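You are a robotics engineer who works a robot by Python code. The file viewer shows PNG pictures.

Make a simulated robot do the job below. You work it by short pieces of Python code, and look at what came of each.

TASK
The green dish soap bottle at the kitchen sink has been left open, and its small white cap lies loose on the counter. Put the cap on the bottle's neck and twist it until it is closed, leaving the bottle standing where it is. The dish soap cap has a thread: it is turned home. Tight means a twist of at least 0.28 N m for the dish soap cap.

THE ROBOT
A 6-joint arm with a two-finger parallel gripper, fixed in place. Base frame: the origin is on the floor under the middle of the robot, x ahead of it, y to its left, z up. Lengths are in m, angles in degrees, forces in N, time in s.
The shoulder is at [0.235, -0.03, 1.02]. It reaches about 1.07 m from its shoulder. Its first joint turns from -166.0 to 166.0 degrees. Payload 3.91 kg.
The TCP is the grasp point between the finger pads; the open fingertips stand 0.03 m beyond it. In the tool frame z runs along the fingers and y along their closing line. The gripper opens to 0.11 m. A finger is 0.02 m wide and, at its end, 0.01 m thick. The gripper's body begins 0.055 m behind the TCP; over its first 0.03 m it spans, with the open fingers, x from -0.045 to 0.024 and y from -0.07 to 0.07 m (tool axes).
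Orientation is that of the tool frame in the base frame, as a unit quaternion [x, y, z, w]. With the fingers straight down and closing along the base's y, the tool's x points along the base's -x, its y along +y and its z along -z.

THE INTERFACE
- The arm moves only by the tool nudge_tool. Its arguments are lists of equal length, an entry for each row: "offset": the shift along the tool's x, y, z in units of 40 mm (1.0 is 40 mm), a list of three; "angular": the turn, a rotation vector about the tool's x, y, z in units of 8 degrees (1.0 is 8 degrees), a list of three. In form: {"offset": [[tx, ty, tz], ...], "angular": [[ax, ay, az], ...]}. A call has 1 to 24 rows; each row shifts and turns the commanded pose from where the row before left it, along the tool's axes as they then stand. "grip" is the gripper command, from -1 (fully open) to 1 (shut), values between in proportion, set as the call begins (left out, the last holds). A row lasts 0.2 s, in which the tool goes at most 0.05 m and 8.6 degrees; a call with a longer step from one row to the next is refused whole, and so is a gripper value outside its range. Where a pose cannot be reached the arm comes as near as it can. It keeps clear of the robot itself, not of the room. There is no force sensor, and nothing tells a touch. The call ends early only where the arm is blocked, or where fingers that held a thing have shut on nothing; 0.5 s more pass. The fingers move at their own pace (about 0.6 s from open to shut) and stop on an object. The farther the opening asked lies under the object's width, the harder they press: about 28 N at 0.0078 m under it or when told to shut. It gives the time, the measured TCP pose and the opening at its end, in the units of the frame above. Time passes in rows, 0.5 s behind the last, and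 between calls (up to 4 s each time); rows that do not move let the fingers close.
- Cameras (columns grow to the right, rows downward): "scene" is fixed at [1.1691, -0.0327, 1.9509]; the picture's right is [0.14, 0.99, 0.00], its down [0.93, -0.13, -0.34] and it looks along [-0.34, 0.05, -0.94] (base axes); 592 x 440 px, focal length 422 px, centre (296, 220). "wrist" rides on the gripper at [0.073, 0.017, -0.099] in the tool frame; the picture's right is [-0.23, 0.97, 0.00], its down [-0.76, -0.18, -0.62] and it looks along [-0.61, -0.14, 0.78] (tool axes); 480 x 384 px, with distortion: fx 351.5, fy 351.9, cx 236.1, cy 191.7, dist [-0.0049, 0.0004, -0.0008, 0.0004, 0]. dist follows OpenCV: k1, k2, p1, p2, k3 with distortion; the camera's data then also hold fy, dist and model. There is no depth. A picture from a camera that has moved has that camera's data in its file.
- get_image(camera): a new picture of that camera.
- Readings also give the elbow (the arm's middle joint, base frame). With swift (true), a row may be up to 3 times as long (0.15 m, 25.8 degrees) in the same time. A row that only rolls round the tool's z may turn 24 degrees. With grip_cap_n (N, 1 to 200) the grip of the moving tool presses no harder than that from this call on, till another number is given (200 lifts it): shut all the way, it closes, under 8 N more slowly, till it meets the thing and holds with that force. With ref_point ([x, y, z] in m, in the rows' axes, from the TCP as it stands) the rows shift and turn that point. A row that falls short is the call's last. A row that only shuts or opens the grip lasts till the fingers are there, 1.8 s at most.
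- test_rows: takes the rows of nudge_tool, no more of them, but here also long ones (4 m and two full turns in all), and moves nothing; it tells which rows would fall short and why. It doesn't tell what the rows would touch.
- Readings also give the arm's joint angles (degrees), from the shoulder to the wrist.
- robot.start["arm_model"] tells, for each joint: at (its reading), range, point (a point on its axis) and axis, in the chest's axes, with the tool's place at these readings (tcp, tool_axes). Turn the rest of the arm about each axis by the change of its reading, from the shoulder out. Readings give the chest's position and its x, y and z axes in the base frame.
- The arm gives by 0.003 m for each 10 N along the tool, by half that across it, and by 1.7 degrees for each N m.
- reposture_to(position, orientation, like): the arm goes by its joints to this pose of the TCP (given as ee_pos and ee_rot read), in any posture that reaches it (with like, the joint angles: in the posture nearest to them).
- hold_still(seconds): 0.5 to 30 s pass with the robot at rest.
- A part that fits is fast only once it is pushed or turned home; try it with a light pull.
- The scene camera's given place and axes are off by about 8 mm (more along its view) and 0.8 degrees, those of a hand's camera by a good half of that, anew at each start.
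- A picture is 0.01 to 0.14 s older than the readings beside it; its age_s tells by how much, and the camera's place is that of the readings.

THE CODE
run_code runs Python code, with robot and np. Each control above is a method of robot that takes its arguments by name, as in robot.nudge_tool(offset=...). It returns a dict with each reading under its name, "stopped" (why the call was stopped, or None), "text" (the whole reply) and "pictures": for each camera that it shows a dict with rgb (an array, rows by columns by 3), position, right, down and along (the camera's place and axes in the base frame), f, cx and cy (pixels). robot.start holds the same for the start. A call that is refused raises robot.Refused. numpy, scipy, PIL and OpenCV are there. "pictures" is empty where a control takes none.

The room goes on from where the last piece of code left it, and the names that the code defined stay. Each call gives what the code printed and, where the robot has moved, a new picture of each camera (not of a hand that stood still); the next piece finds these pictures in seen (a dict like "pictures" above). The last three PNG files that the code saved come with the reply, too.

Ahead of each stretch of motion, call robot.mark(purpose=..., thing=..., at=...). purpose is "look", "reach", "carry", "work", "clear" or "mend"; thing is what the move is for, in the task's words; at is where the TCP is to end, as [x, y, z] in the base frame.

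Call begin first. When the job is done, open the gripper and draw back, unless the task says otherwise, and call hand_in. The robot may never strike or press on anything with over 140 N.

Request:
begin()

```text
The code runs in /workdir/runs/start0.
clock: 0.0
ee_pos: [0.6117, -0.0558, 1.3566]
ee_rot: [0.0, 1.0, 0.0, 0.001]
grip_width: 0.1098
joint angles: [4.0, -10.9, 0.0, 91.5, 0.0, 99.4, -4.0]
elbow: [0.1944, -0.0296, 1.4507]
chest position: [0.2355, -0.0003, 1.0192]
chest axes: [[1.0, 0.0, -0.0001], [0.0, 1.0, 0.0], [0.0001, 0.0, 1.0]]
at 0 s; pictures: scene, wrist
```

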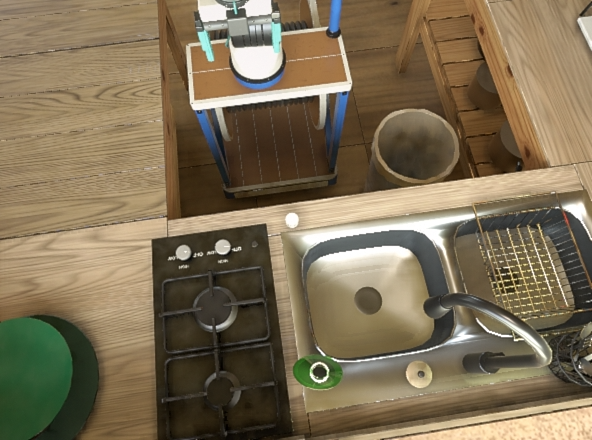

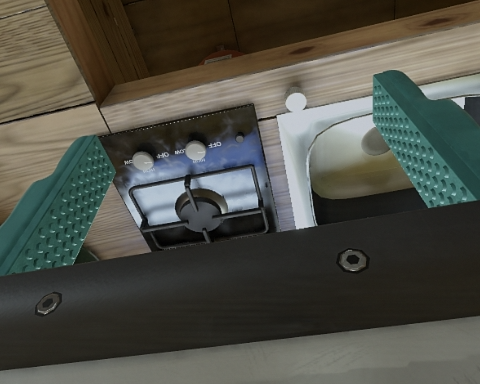

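```python
import numpy as np, cv2
from PIL import Image
s=robot.start
print({k:v for k,v in s.items() if k not in('pictures',)})
for c,p in s['pictures'].items():
    print(c,{k:v for k,v in p.items() if k!='rgb'})
def crop(p,x0,y0,x1,y1,sc,name):
    im=Image.fromarray(np.asarray(p['rgb']).astype('uint8')).crop((x0,y0,x1,y1)).resize(((x1-x0)*sc,(y1-y0)*sc),Image.BICUBIC); im.save(name)
P0=s['pictures']
crop(P0['scene'],270,330,370,410,10,'a.png')
crop(P0['scene'],262,195,322,245,16,'b.png')
crop(P0['wrist'],266,70,326,125,16,'c.png')
```

```text
{'stopped': None, 'text': 'clock: 0.0\nee_pos: [0.6117, -0.0558, 1.3566]\nee_rot: [0.0, 1.0, 0.0, 0.001]\ngrip_width: 0.1098\njoint angles: [4.0, -10.9, 0.0, 91.5, 0.0, 99.4, -4.0]\nelbow: [0.1944, -0.0296, 1.4507]\nchest position: [0.2355, -0.0003, 1.0192]\nchest axes: [[1.0, 0.0, -0.0001], [0.0, 1.0, 0.0], [0.0001, 0.0, 1.0]]', 'clock': 0.0, 'ee_pos': [0.6117, -0.0558, 1.3566], 'ee_rot': [0.0, 1.0, 0.0, 0.001], 'grip_width': 0.1098, 'joint angles': [4.0, -10.9, 0.0, 91.5, 0.0, 99.4, -4.0], 'elbow': [0.1944, -0.0296, 1.4507], 'chest position': [0.2355, -0.0003, 1.0192], 'chest axes': [[1.0, 0.0, -0.0001], [0.0, 1.0, 0.0], [0.0001, 0.0, 1.0]], 'arm_model': {'at': [3.98, -10.87, 0.0, 91.47, 0.0, 99.41, -3.98], 'range': [[-164.0, 164.0], [-84.0, 118.0], [0.0, 0.0], [2.0, 147.0], [-164.0, 164.0], [-115.0, 115.0], [-172.0, 172.0]], 'point': [[-0.0001, -0.03, -0.1499], [-0.0001, -0.03, 0.0001], [-0.0244, -0.0283, 0.1268], [-0.0405, -0.0272, 0.4302], [0.0882, -0.0361, 0.4935], [0.376, -0.0561, 0.5413], [0.376, -0.0561, 0.4713]], 'axis': [[0.0001, 0.0, -1.0], [0.0693, 0.9976, 0.0], [0.0, 0.0, 0.0], [0.0693, 0.9976, 0.0], [0.9842, -0.0684, 0.1635], [0.0694, 0.9976, -0.0001], [0.0001, -0.0001, -1.0]], 'slides': [False, False, False, False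, False, False, False], 'tcp': [0.376, -0.0561, 0.3363], 'tool_axes': [[-1.0, 0.0, -0.0001], [0.0, 1.0, -0.0001], [0.0001, -0.0001, -1.0]]}}
scene {'position': array([ 1.1691, -0.0327,  1.9509]), 'right': array([0.1365, 0.9906, 0.    ]), 'down': array([ 0.9321, -0.1284, -0.3386]), 'along': array([-0.3354,  0.0462, -0.9409]), 'f': 421.8, 'cx': 296.0, 'cy': 220.0, 'age_s': 0.03}
wrist {'position': array([ 0.5377, -0.039 ,  1.4559]), 'right': array([ 0.2275,  0.9737, -0.001 ]), 'down': array([ 0.7609, -0.1772,  0.6242]), 'along': array([ 0.6076, -0.1427, -0.7813]), 'f': 351.5, 'cx': 236.1, 'cy': 191.7, 'fy': 351.9, 'dist': array([-0.0049,  0.0004, -0.0008,  0.0004,  0.    ]), 'model': 'radial', 'age_s': 0.024}
at 0 s; pictures: a.png, b.png, c.png
```

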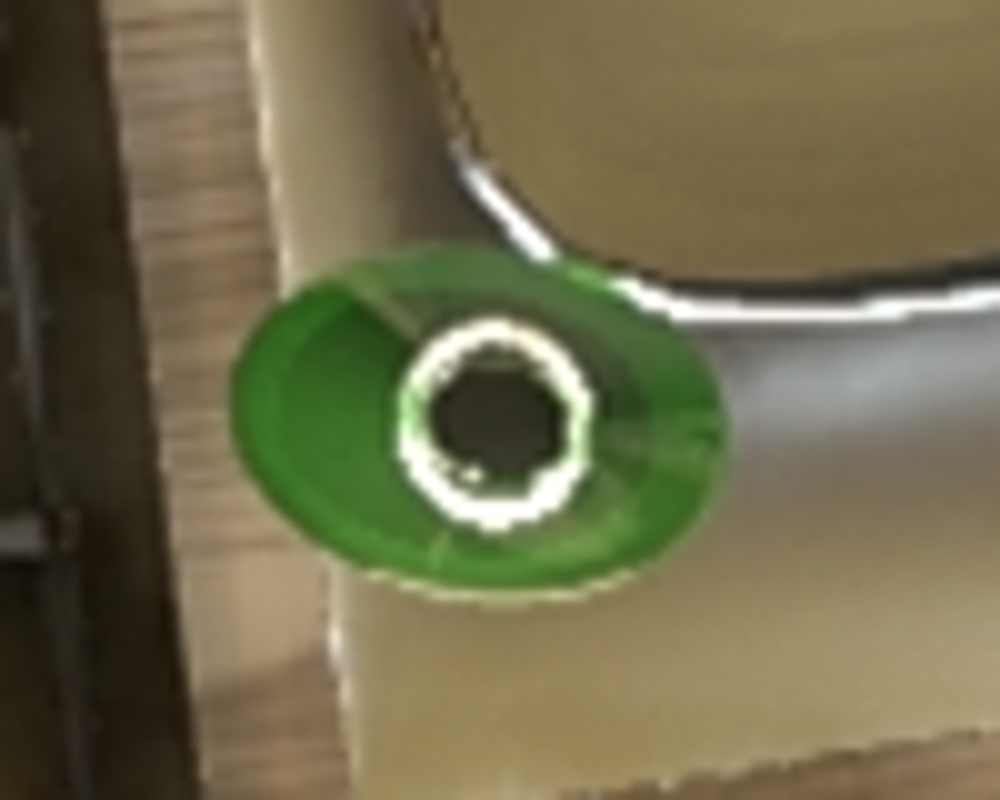

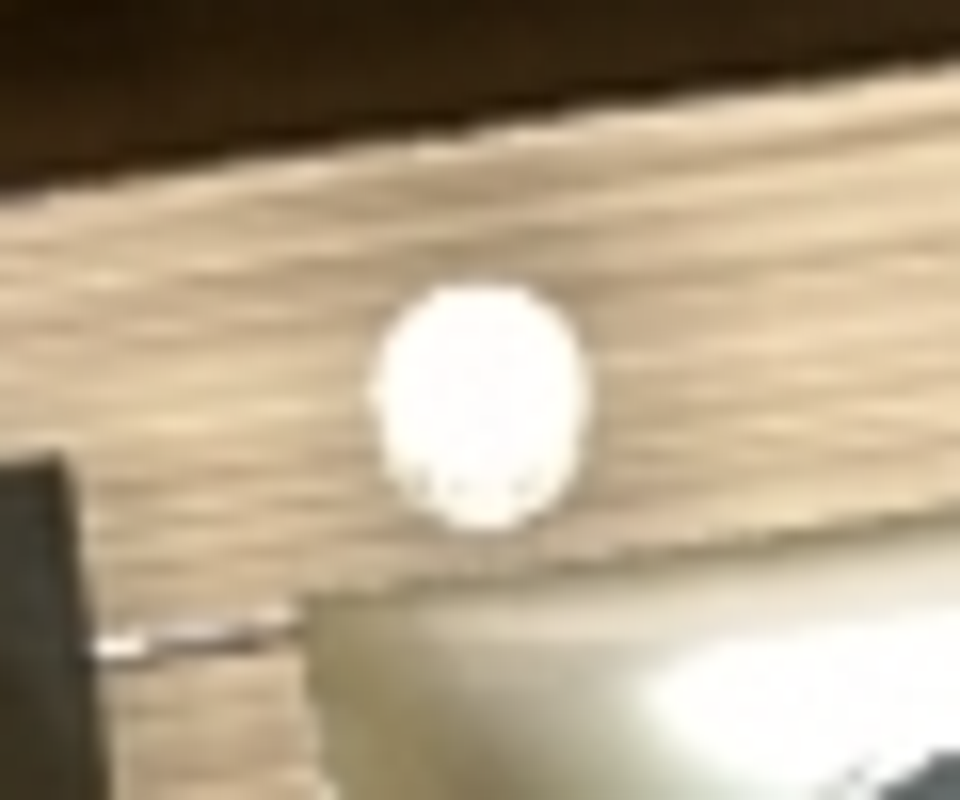

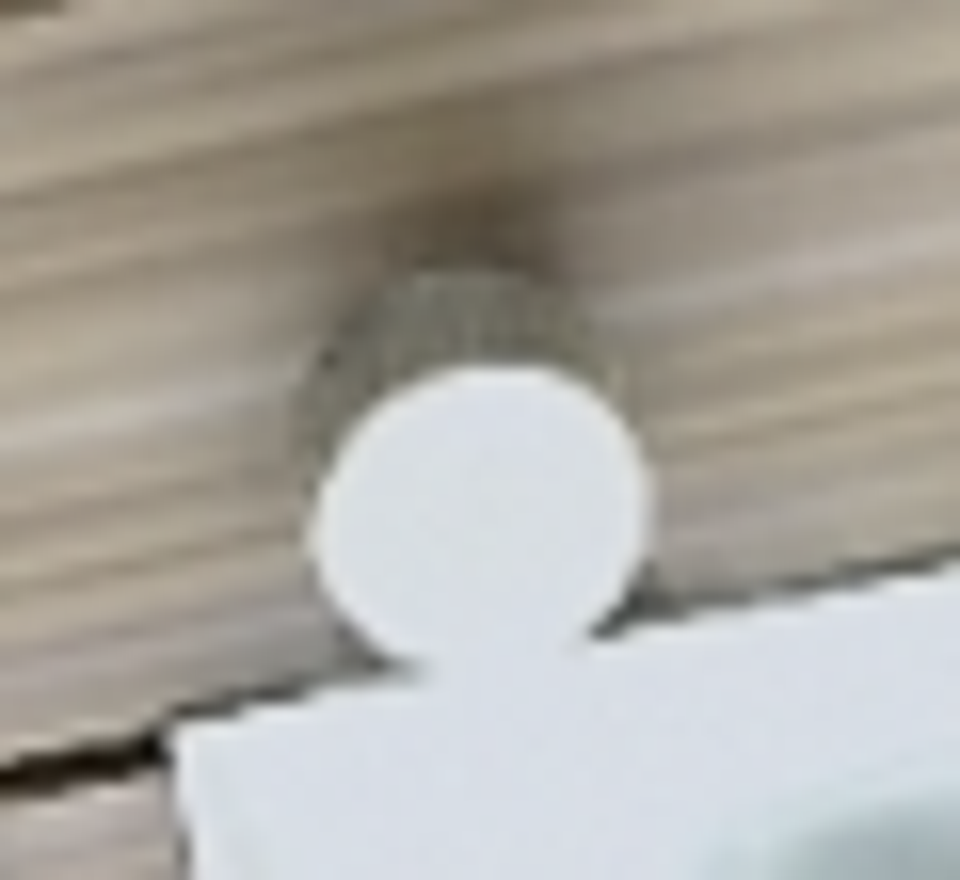

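```python
from scipy.spatial.transform import Rotation as Rot
def ray(p,u,v):
    fx=p['f']; fy=p.get('fy',fx)
    if 'dist' in p:
        K=np.array([[fx,0,p['cx']],[0,fy,p['cy']],[0,0,1]])
        x,y=cv2.undistortPoints(np.array([[[u,v]]],float),K,np.array(p['dist'],float))[0,0]
    else: x,y=(u-p['cx'])/fx,(v-p['cy'])/fy
    d=np.array(p['along'])+x*np.array(p['right'])+y*np.array(p['down'])
    return np.array(p['position']),d/np.linalg.norm(d)
def proj(p,X):
    X=np.atleast_2d(X)-np.array(p['position'])
    c=np.stack([X@p['right'],X@p['down'],X@p['along']],1)
    fx=p['f']; fy=p.get('fy',fx)
    K=np.array([[fx,0,p['cx']],[0,fy,p['cy']],[0,0,1]])
    return cv2.projectPoints(c,np.zeros(3),np.zeros(3),K,np.array(p.get('dist',np.zeros(5)),float))[0][:,0]
def tri(rs):
    A=np.zeros((3,3));b=np.zeros(3)
    for o,d in rs:
        M=np.eye(3)-np.outer(d,d);A+=M;b+=M@o
    X=np.linalg.solve(A,b)
    return X,[round(float(np.linalg.norm(np.cross(X-o,d))),4) for o,d in rs]
def atz(p,u,v,z):
    o,d=ray(p,u,v); return o+d*(z-o[2])/d[2]
np.set_printoptions(precision=4,suppress=True)
S,W=P0['scene'],P0['wrist']
print('cap top',tri([ray(S,262+482/16,195+388/16),ray(W,266+482/16,70+520/16)]))
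print('sink corner',tri([ray(S,262+300/16,195+598/16),ray(W,266+170/16,70+730/16)]))
print('knob1',tri([ray(S,184,252),ray(W,143.5,161)]))
print('knob2',tri([ray(S,223,246),ray(W,196,150)]))
print('hob corner',tri([ray(S,266,223.5),ray(W,253,103)]))
for z in (0.9,0.95,1.0,1.05,1.1,1.15,1.2):
    print(z,atz(S,270+49.6,330+42.2,z))
Image.fromarray(S['rgb']).resize((1184,880),Image.BICUBIC).save('a.png')
Image.fromarray(W['rgb']).resize((1200,960),Image.BICUBIC).save('b.png')
```

```text
cap top (array([0.7975, 0.0043, 0.9176]), [0.0041, 0.0041])
sink corner (array([ 0.8229, -0.0298,  0.8991]), [0.0044, 0.0044])
knob1 (array([ 0.8465, -0.2795,  0.9204]), [0.0053, 0.0053])
knob2 (array([ 0.8453, -0.1799,  0.9211]), [0.0046, 0.0046])
hob corner (array([ 0.792 , -0.0653,  0.8967]), [0.0043, 0.0043])
0.9 [1.1776 0.022  0.9   ]
0.95 [1.1772 0.0194 0.95  ]
1.0 [1.1768 0.0168 1.    ]
1.05 [1.1764 0.0142 1.05  ]
1.1 [1.176  0.0116 1.1   ]
1.15 [1.1756 0.009  1.15  ]
1.2 [1.1752 0.0064 1.2   ]
at 0 s; pictures: a.png, b.png
```

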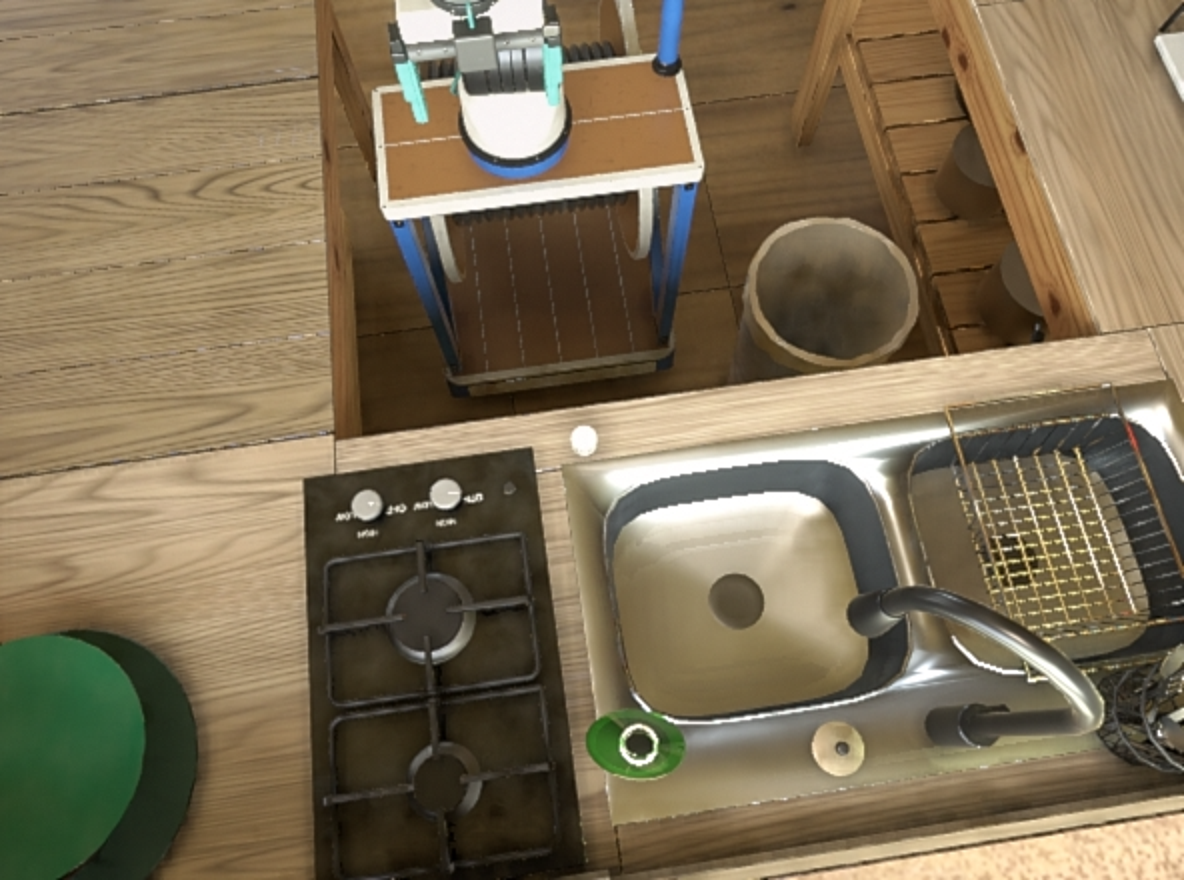

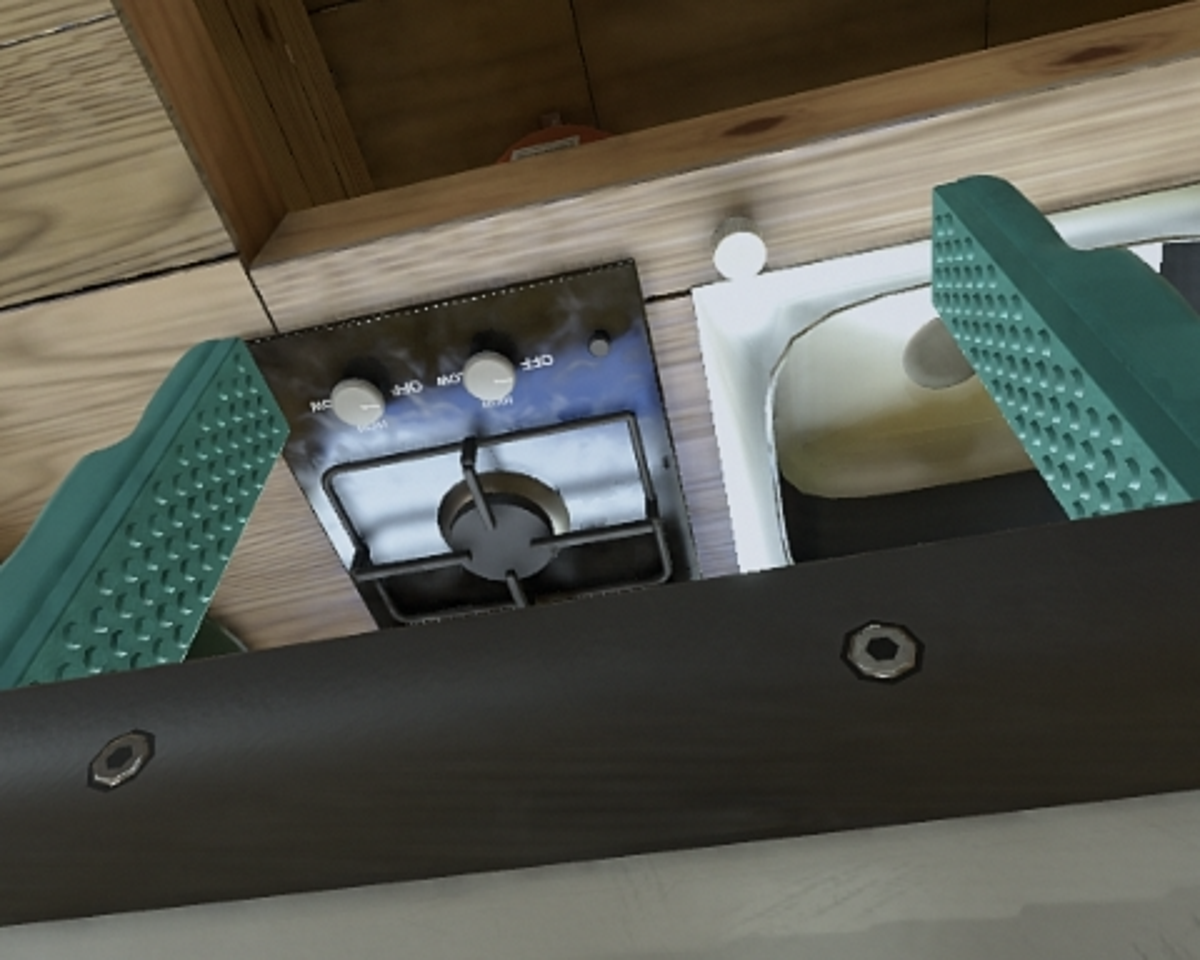

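```python
from scipy.optimize import least_squares
AM=s['arm_model']; CH=np.array(s['chest position'])
q0=np.array(AM['at']); pts=np.array(AM['point']); axs=np.array(AM['axis']); rng=np.array(AM['range'])
def fk(q,allp=False):
    R=np.eye(3);t=np.zeros(3);P=[]
    for i in range(7):
        P.append(R@pts[i]+t+CH)
        if np.linalg.norm(axs[i])<.5: continue
        Ri=Rot.from_rotvec(axs[i]/np.linalg.norm(axs[i])*np.radians(q[i]-q0[i])).as_matrix()
        t=t+R@(pts[i]-Ri@pts[i]);R=R@Ri
    p=R@np.array(AM['tcp'])+t+CH; Rt=R@np.array(AM['tool_axes']).T
    return (p,Rt,np.array(P)) if allp else (p,Rt)
idx=[0,1,3,4,5,6]
def ik(p,R,qi):
    def f(x):
        q=np.zeros(7);q[idx]=x;pp,RR=fk(q)
        return np.r_[(pp-p)*100,Rot.from_matrix(RR@R.T).as_rotvec()*20]
    r=least_squares(f,np.clip(np.array(qi)[idx],rng[idx,0]+.01,rng[idx,1]-.01),bounds=(rng[idx,0],rng[idx,1]))
    q=np.zeros(7);q[idx]=r.x;return q,np.linalg.norm(r.fun)
Rdown=np.diag([-1.,1,-1])
def Rtool(th,psi): return (Rot.from_euler('z',psi,degrees=True)*Rot.from_euler('y',-th,degrees=True)).as_matrix()@Rdown
print(Rtool(50,0))
for zc in (1.10,1.16):
  for th in (45,55,65,75):
    out=[]
    for sg in (1,-1):
        q=np.array([0,45,0,60,0,30,0.])
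        for psi in range(0,90,5):
            R=Rtool(th,sg*psi);p=np.array([1.176,.012,zc])-R[:,2]*.018
            qn,e=ik(p,R,q)
            if e>.02: break
            q=qn;last=sg*psi
            if psi==0 and sg==1: out.append(('0',q.round(0)))
        out.append((last,q.round(0)))
    print(zc,th,out)
print('edge',atz(S,292,204,.9),atz(W,290,64,.9))
for z in (1.0,1.1,1.2): print('spout',atz(S,425,305,z),atz(S,455,297,z))
for z in (.9,1.0,1.1): print('wall',atz(S,350,432,z),atz(S,450,425,z))
```

```text
[[-0.6428  0.      0.766 ]
 [ 0.      1.      0.    ]
 [-0.766   0.     -0.6428]]
1.1 45 [('0', array([-3., 49.,  0., 48., -4., 38.,  5.])), (40, array([  4.,  60.,   0.,  27.,  34.,  62., -52.])), (-35, array([ -9.,  61.,   0.,  27., -34.,  62.,  52.]))]
1.1 55 [('0', array([-3., 45.,  0., 60., -7., 21.,  9.])), (50, array([  7.,  62.,   0.,  28.,  50.,  63., -69.])), (-45, array([-12.,  62.,   0.,  27., -50.,  64.,  69.]))]
1.1 65 [('0', array([ -3.,  43.,   0.,  68., -34.,   5.,  35.])), (55, array([  9.,  63.,   0.,  30.,  64.,  65., -81.])), (-50, array([-14.,  63.,   0.,  30., -64.,  65.,  81.]))]
1.1 75 [('0', array([ -3.,  43.,   0.,  73.,  17., -11., -15.])), (60, array([  10.,   68.,    0.,   26., -105.,  -70.,   92.])), (-55, array([-15.,  68.,   0.,  26., 105., -70., -92.]))]
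1.16 45 [('0', array([-3., 50.,  0., 39., -3., 47.,  4.])), (30, array([  3.,  58.,   0.,  24.,  26.,  61., -38.])), (-25, array([ -8.,  58.,   0.,  24., -26.,  61.,  38.]))]
1.16 55 [('0', array([-3., 44.,  0., 54., -6., 28.,  7.])), (45, array([  6.,  60.,   0.,  23.,  45.,  64., -60.])), (-40, array([-11.,  60.,   0.,  23., -45.,  64.,  60.]))]
1.16 65 [('0', array([ -3.,  41.,   0.,  63., -15.,  11.,  16.])), (50, array([  8.,  59.,   0.,  31.,  61.,  62., -74.])), (-45, array([-13.,  59.,   0.,  30., -61.,  62.,  74.]))]
1.16 75 [('0', array([ -3.,  40.,   0.,  70.,  35.,  -6., -34.])), (55, array([   9.,   61.,    0.,   31., -106.,  -65.,   95.])), (-50, array([-14.,  61.,   0.,  30., 106., -65., -95.]))]
edge [0.7478 0.0145 0.9   ] [0.7398 0.0001 0.9   ]
spout [1.0694 0.2719 1.    ] [1.0612 0.343  1.    ]
spout [1.0799 0.2399 1.1   ] [1.0725 0.3035 1.1   ]
spout [1.0904 0.2079 1.2   ] [1.0839 0.264  1.2   ]
wall [1.3115 0.0699 0.9   ] [1.3283 0.2957 0.9   ]
wall [1.298  0.0601 1.    ] [1.3131 0.2645 1.    ]
wall [1.2844 0.0504 1.1   ] [1.298  0.2332 1.1   ]
at 0 s; pictures: none, as the robot has not moved
```

```python
cmd={'p':np.array(s['ee_pos']),'R':Rot.from_quat(s['ee_rot']).as_matrix()}
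def rows_for(poses):
    p,R=cmd['p'],cmd['R'];off=[];ang=[]
    for pn,Rn in poses:
        off.append((R.T@(pn-p)/.04).tolist());ang.append((np.degrees(Rot.from_matrix(R.T@Rn).as_rotvec())/8).tolist());p,R=pn,Rn
    return off,ang
def ease(n):
    if n<3: return np.arange(1,n+1)/n
    w=np.minimum(1,np.minimum(np.arange(1,n+1),np.arange(n,0,-1))/2.5);return np.cumsum(w)/w.sum()
def line(p1,R1,n,p0=None,R0=None):
    p0=cmd['p'] if p0 is None else p0;R0=cmd['R'] if R0 is None else R0
    rv=Rot.from_matrix(R1@R0.T).as_rotvec()
    return [(p0+(np.array(p1)-p0)*t,Rot.from_rotvec(rv*t).as_matrix()@R0) for t in ease(n)]
LOG=[]
def show(r):
    R=Rot.from_quat(r['ee_rot']).as_matrix()
    print('t',r['clock'],'stopped',r['stopped'],'pos',r['ee_pos'],'err mm',((np.array(r['ee_pos'])-cmd['p'])*1000).round(1),'rot err',np.degrees(Rot.from_matrix(R@cmd['R'].T).as_rotvec()).round(2),'w',r['grip_width'],'q',r['joint angles'])
def go(poses,**kw):
    off,ang=rows_for(poses)
    r=robot.nudge_tool(offset=off,angular=ang,**kw)
    cmd['p'],cmd['R']=np.array(poses[-1][0]),poses[-1][1]
    LOG.append((dict(cmd),r));show(r)
    if r['stopped']: print(r['text'])
    return r
def gw(w): return 1-2*w/0.11
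tgt=np.array([0.70,-0.02,1.14])
poses=line(tgt,Rtool(55,0),9)
o,a=rows_for(poses);print(robot.test_rows(offset=o,angular=a)['text'])
robot.mark(purpose='reach',thing='dish soap cap',at=[0.783,0.004,0.928])
r=go(poses,grip=gw(0.07))
print(r['text'],r['pictures'].keys())
```

```text
every row is in reach
t 2.4 stopped None pos [0.7001, -0.0203, 1.1393] err mm [ 0.1 -0.3 -0.7] rot err [0.1  0.08 0.05] w 0.0699 q [-1.8, -18.1, 0.0, 138.8, -18.2, 4.5, 19.2]
clock: 2.4
ee_pos: [0.7001, -0.0203, 1.1393]
ee_rot: [0.0, 0.887, 0.001, 0.461]
grip_width: 0.0699
joint angles: [-1.8, -18.1, 0.0, 138.8, -18.2, 4.5, 19.2]
elbow: [0.1382, -0.0329, 1.4423]
joints allow a turn about the tool's z of: [160.0, -200.0]
chest position: [0.2355, -0.0003, 1.0192]
chest axes: [[1.0, 0.0, -0.0001], [0.0, 1.0, 0.0], [0.0001, 0.0, 1.0]] dict_keys([])
at 2 s; pictures: scene, wrist
```

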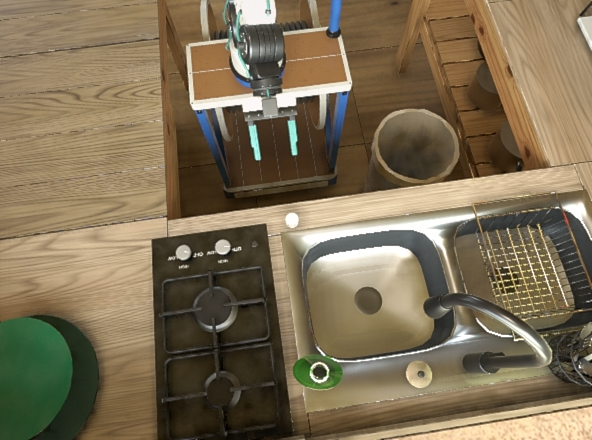

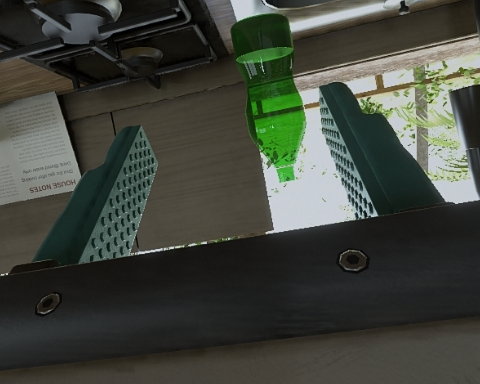

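```python
P1=dict(seen);S1,W1=P1['scene'],P1['wrist']
print({k:v for k,v in W1.items() if k!='rgb'})
crop(W1,255,140,315,195,16,'a.png')
Image.fromarray(W1['rgb']).rotate(180).resize((1440,1152),Image.BICUBIC).save('b.png')
crop(S1,235,90,315,170,12,'c.png')
```

```text
{'position': array([ 0.5757, -0.0038,  1.1346]), 'right': array([0.1301, 0.9738, 0.1867]), 'down': array([-0.0726, -0.1785,  0.9813]), 'along': array([ 0.9889, -0.1411,  0.0475]), 'f': 351.5, 'cx': 236.1, 'cy': 191.7, 'fy': 351.9, 'dist': array([-0.0049,  0.0004, -0.0008,  0.0004,  0.    ]), 'model': 'radial', 'age_s': 0.03}
at 2 s; pictures: a.png, b.png, c.png
```

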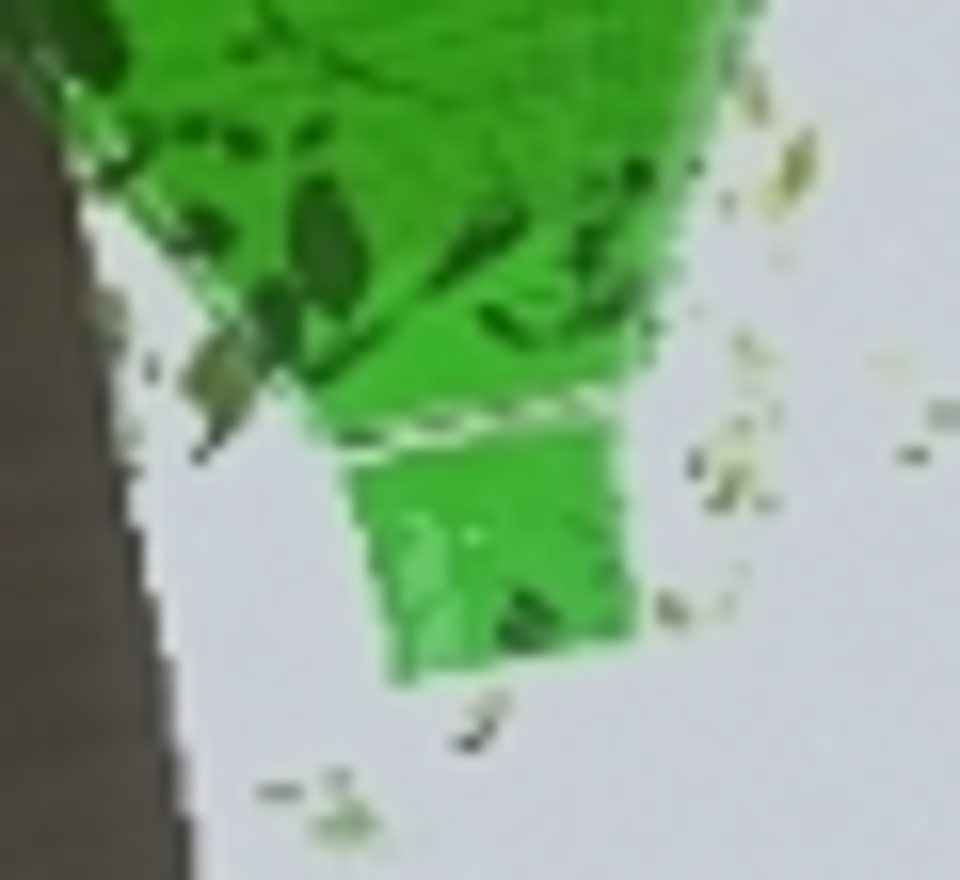

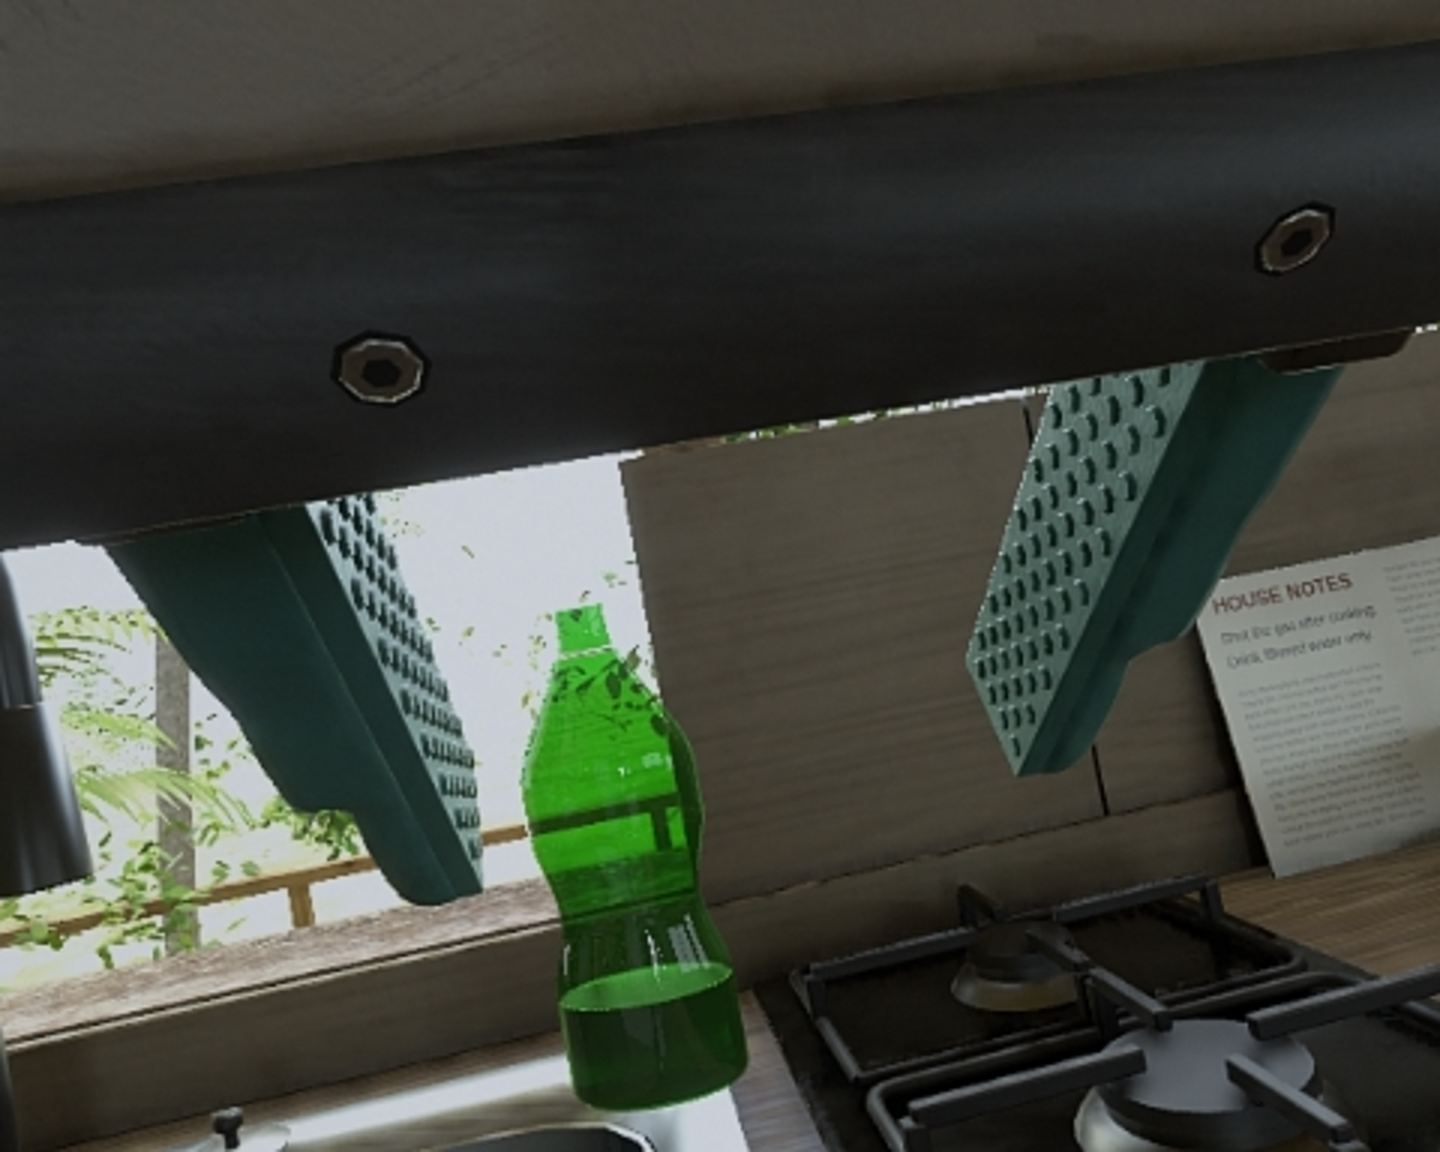

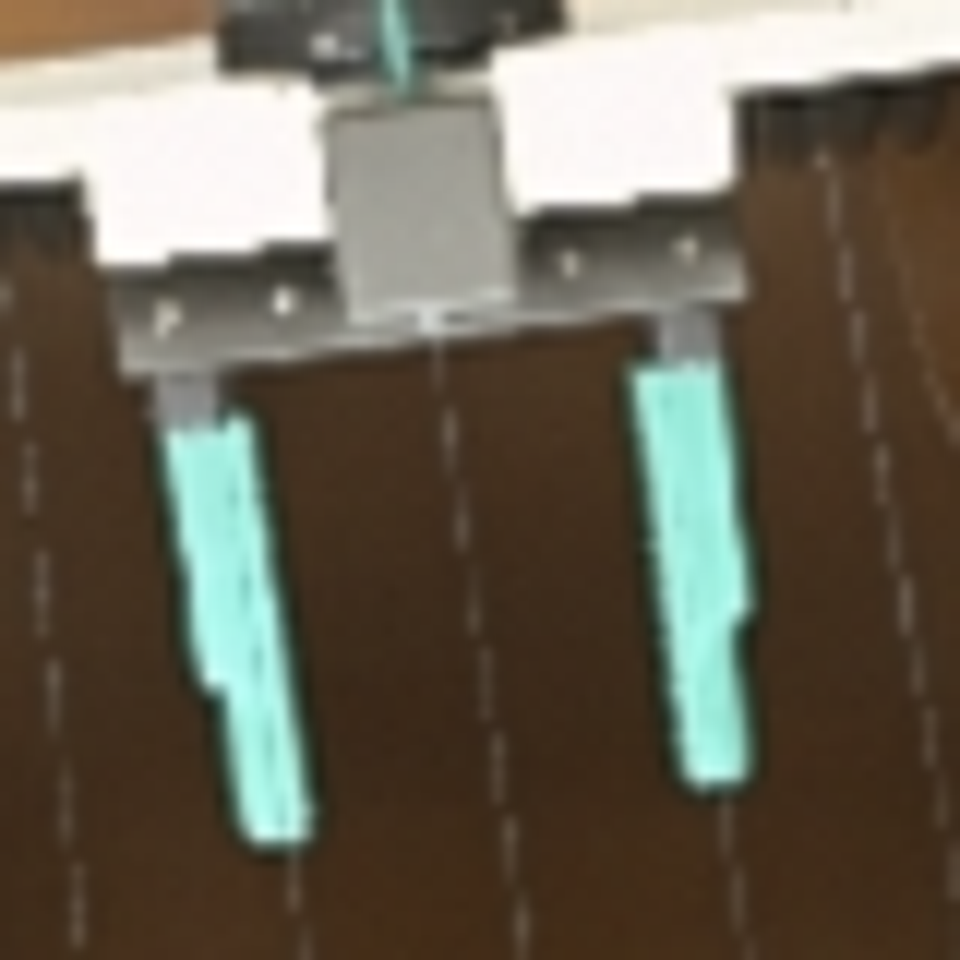

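```python
print('neck top',tri([ray(S,270+49.6,330+42.2),ray(W1,255+512/16,140+660/16)]))
print('neck bottom',tri([ray(S,270+49.6,330+42.2),ray(W1,255+478/16,140+445/16)]))
print('neck d',255/16/351.5*0.59)
def pose(r): return np.array(r['ee_pos']),Rot.from_quat(r['ee_rot']).as_matrix()
for rr,PP in ((s,P0),(r,P1)):
    p,R=pose(rr);w=rr['grip_width']
    T=np.array([[sx*.01,sy*w/2,.03] for sy in(-1,1) for sx in (1,-1)])
    print(proj(PP['wrist'],p+T@R.T).round(1).tolist());print(proj(PP['scene'],p+T@R.T).round(1).tolist())
    c=PP['wrist'];print(R.T@(c['position']-p),R.T@c['right'],R.T@c['down'],R.T@c['along'])
def multi(items,name,sc):
    ims=[Image.fromarray(p['rgb']).crop(b).resize(((b[2]-b[0])*sc,(b[3]-b[1])*sc),Image.BICUBIC) for p,b in items]
    o=Image.new('RGB',(sum(i.width for i in ims),max(i.height for i in ims)));x=0
    for i in ims:o.paste(i,(x,0));x+=i.width
    o.save(name)
multi([(W,(70,125,130,195)),(W,(360,60,420,130))],'a.png',10)
multi([(W1,(110,115,170,185)),(W1,(305,70,365,140))],'b.png',10)
```

```text
neck top (array([1.1755, 0.0038, 1.1618]), [0.0045, 0.0045])
neck bottom (array([1.1757, 0.0047, 1.1389]), [0.0049, 0.0049])
neck d 0.026751422475106684
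[[107.2, 146.5], [126.7, 182.9], [371.4, 90.4], [371.2, 135.3]]
[[211.7, 52.5], [212.5, 61.3], [271.1, 46.0], [272.4, 54.6]]
[ 0.0738  0.0168 -0.0994] [-0.2275  0.9737  0.0015] [-0.7621 -0.1772 -0.6227] [-0.606  -0.1427  0.7825]
[[152.3, 140.3], [168.6, 177.6], [319.7, 105.0], [323.5, 147.7]]
[[258.3, 160.0], [258.3, 161.2], [289.5, 156.2], [290.1, 157.2]]
[ 0.0753  0.0166 -0.0991] [-0.2267  0.974   0.0009] [-0.7615 -0.1767 -0.6236] [-0.6073 -0.1419  0.7818]
at 2 s; pictures: a.png, b.png
```

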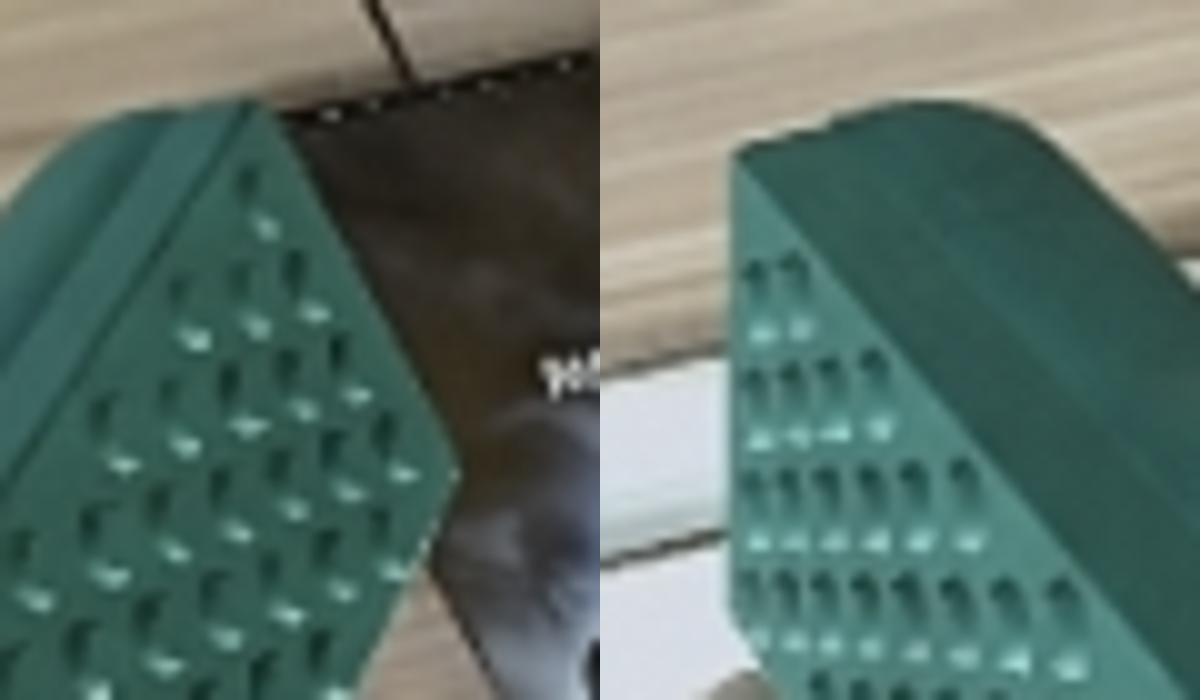

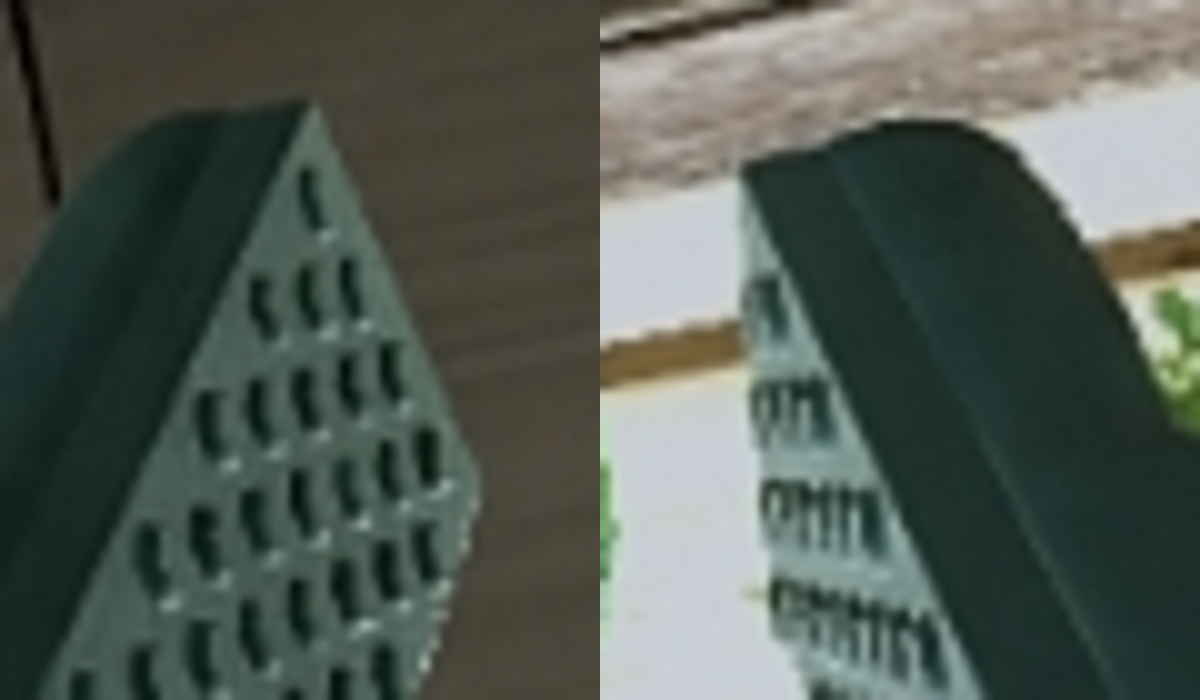

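```python
tgt=np.array([0.742,0.0005,0.972]);Rg=Rtool(55,3.45)
qn=np.array(r['joint angles']);qt,e=ik(tgt,Rg,[-3,0,0,140,0,-20,0]);print(qt,e)
qa,_=ik(cmd['p'],cmd['R'],qn);print(qa)
poses=[fk(qa+(qt-qa)*t) for t in ease(7)]
poses=[(p,Rot.from_matrix(R).as_matrix()) for p,R in poses];poses[-1]=(tgt,Rg)
print([p.round(3) for p,_ in poses])
o,a=rows_for(poses);t=robot.test_rows(offset=o,angular=a)['text'];print(t)
if e<.02 and 'every row' in t: r=go(poses)
```

```text
[ -3.479    6.4754   0.     143.6614   0.0645 -25.1206  -0.0302] 2.4712694099425903e-11
[ -1.9737 -18.1087   0.     138.7102 -20.0923   4.7173  21.172 ]
[array([ 0.706, -0.016,  1.128]), array([ 0.716, -0.009,  1.103]), array([ 0.727, -0.003,  1.072]), array([0.734, 0.001, 1.04 ]), array([0.74 , 0.003, 1.009]), array([0.742, 0.002, 0.984]), array([0.742, 0.   , 0.972])]
every row is in reach
t 4.2 stopped None pos [0.7403, 0.0002, 0.9717] err mm [-1.7 -0.3 -0.3] rot err [ 0.21 -0.33 -0.11] w 0.0699 q [-3.3, 6.6, 0.0, 144.0, -0.1, -25.9, 0.2]
at 4 s; pictures: scene, wrist
```

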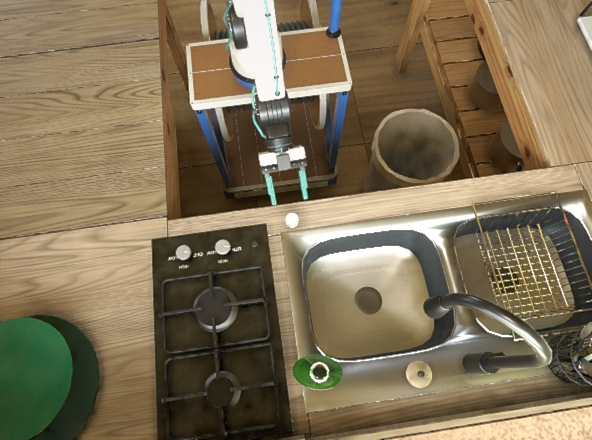

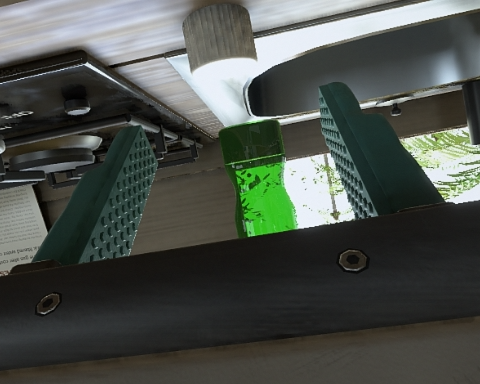

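```python
P2=dict(seen);S2,W2=P2['scene'],P2['wrist']
g=robot.get_image(camera='wrist');print(g['text'],g.keys())
print({k:v for k,v in W2.items() if k!='rgb'})
crop(W2,160,0,270,95,10,'a.png')
crop(S2,245,140,325,235,10,'b.png')
Image.fromarray(W2['rgb']).crop((0,0,480,270)).resize((1440,810),Image.BICUBIC).save('c.png')
```

```text
taken dict_keys(['stopped', 'text', 'taken', 'pictures'])
{'position': array([0.6161, 0.0088, 0.966 ]), 'right': array([0.0739, 0.9792, 0.189 ]), 'down': array([-0.0663, -0.1842,  0.9807]), 'along': array([ 0.9951, -0.085 ,  0.0513]), 'f': 351.5, 'cx': 236.1, 'cy': 191.7, 'fy': 351.9, 'dist': array([-0.0049,  0.0004, -0.0008,  0.0004,  0.    ]), 'model': 'radial', 'age_s': 0.044}
at 4 s; pictures: a.png, b.png, c.png
```

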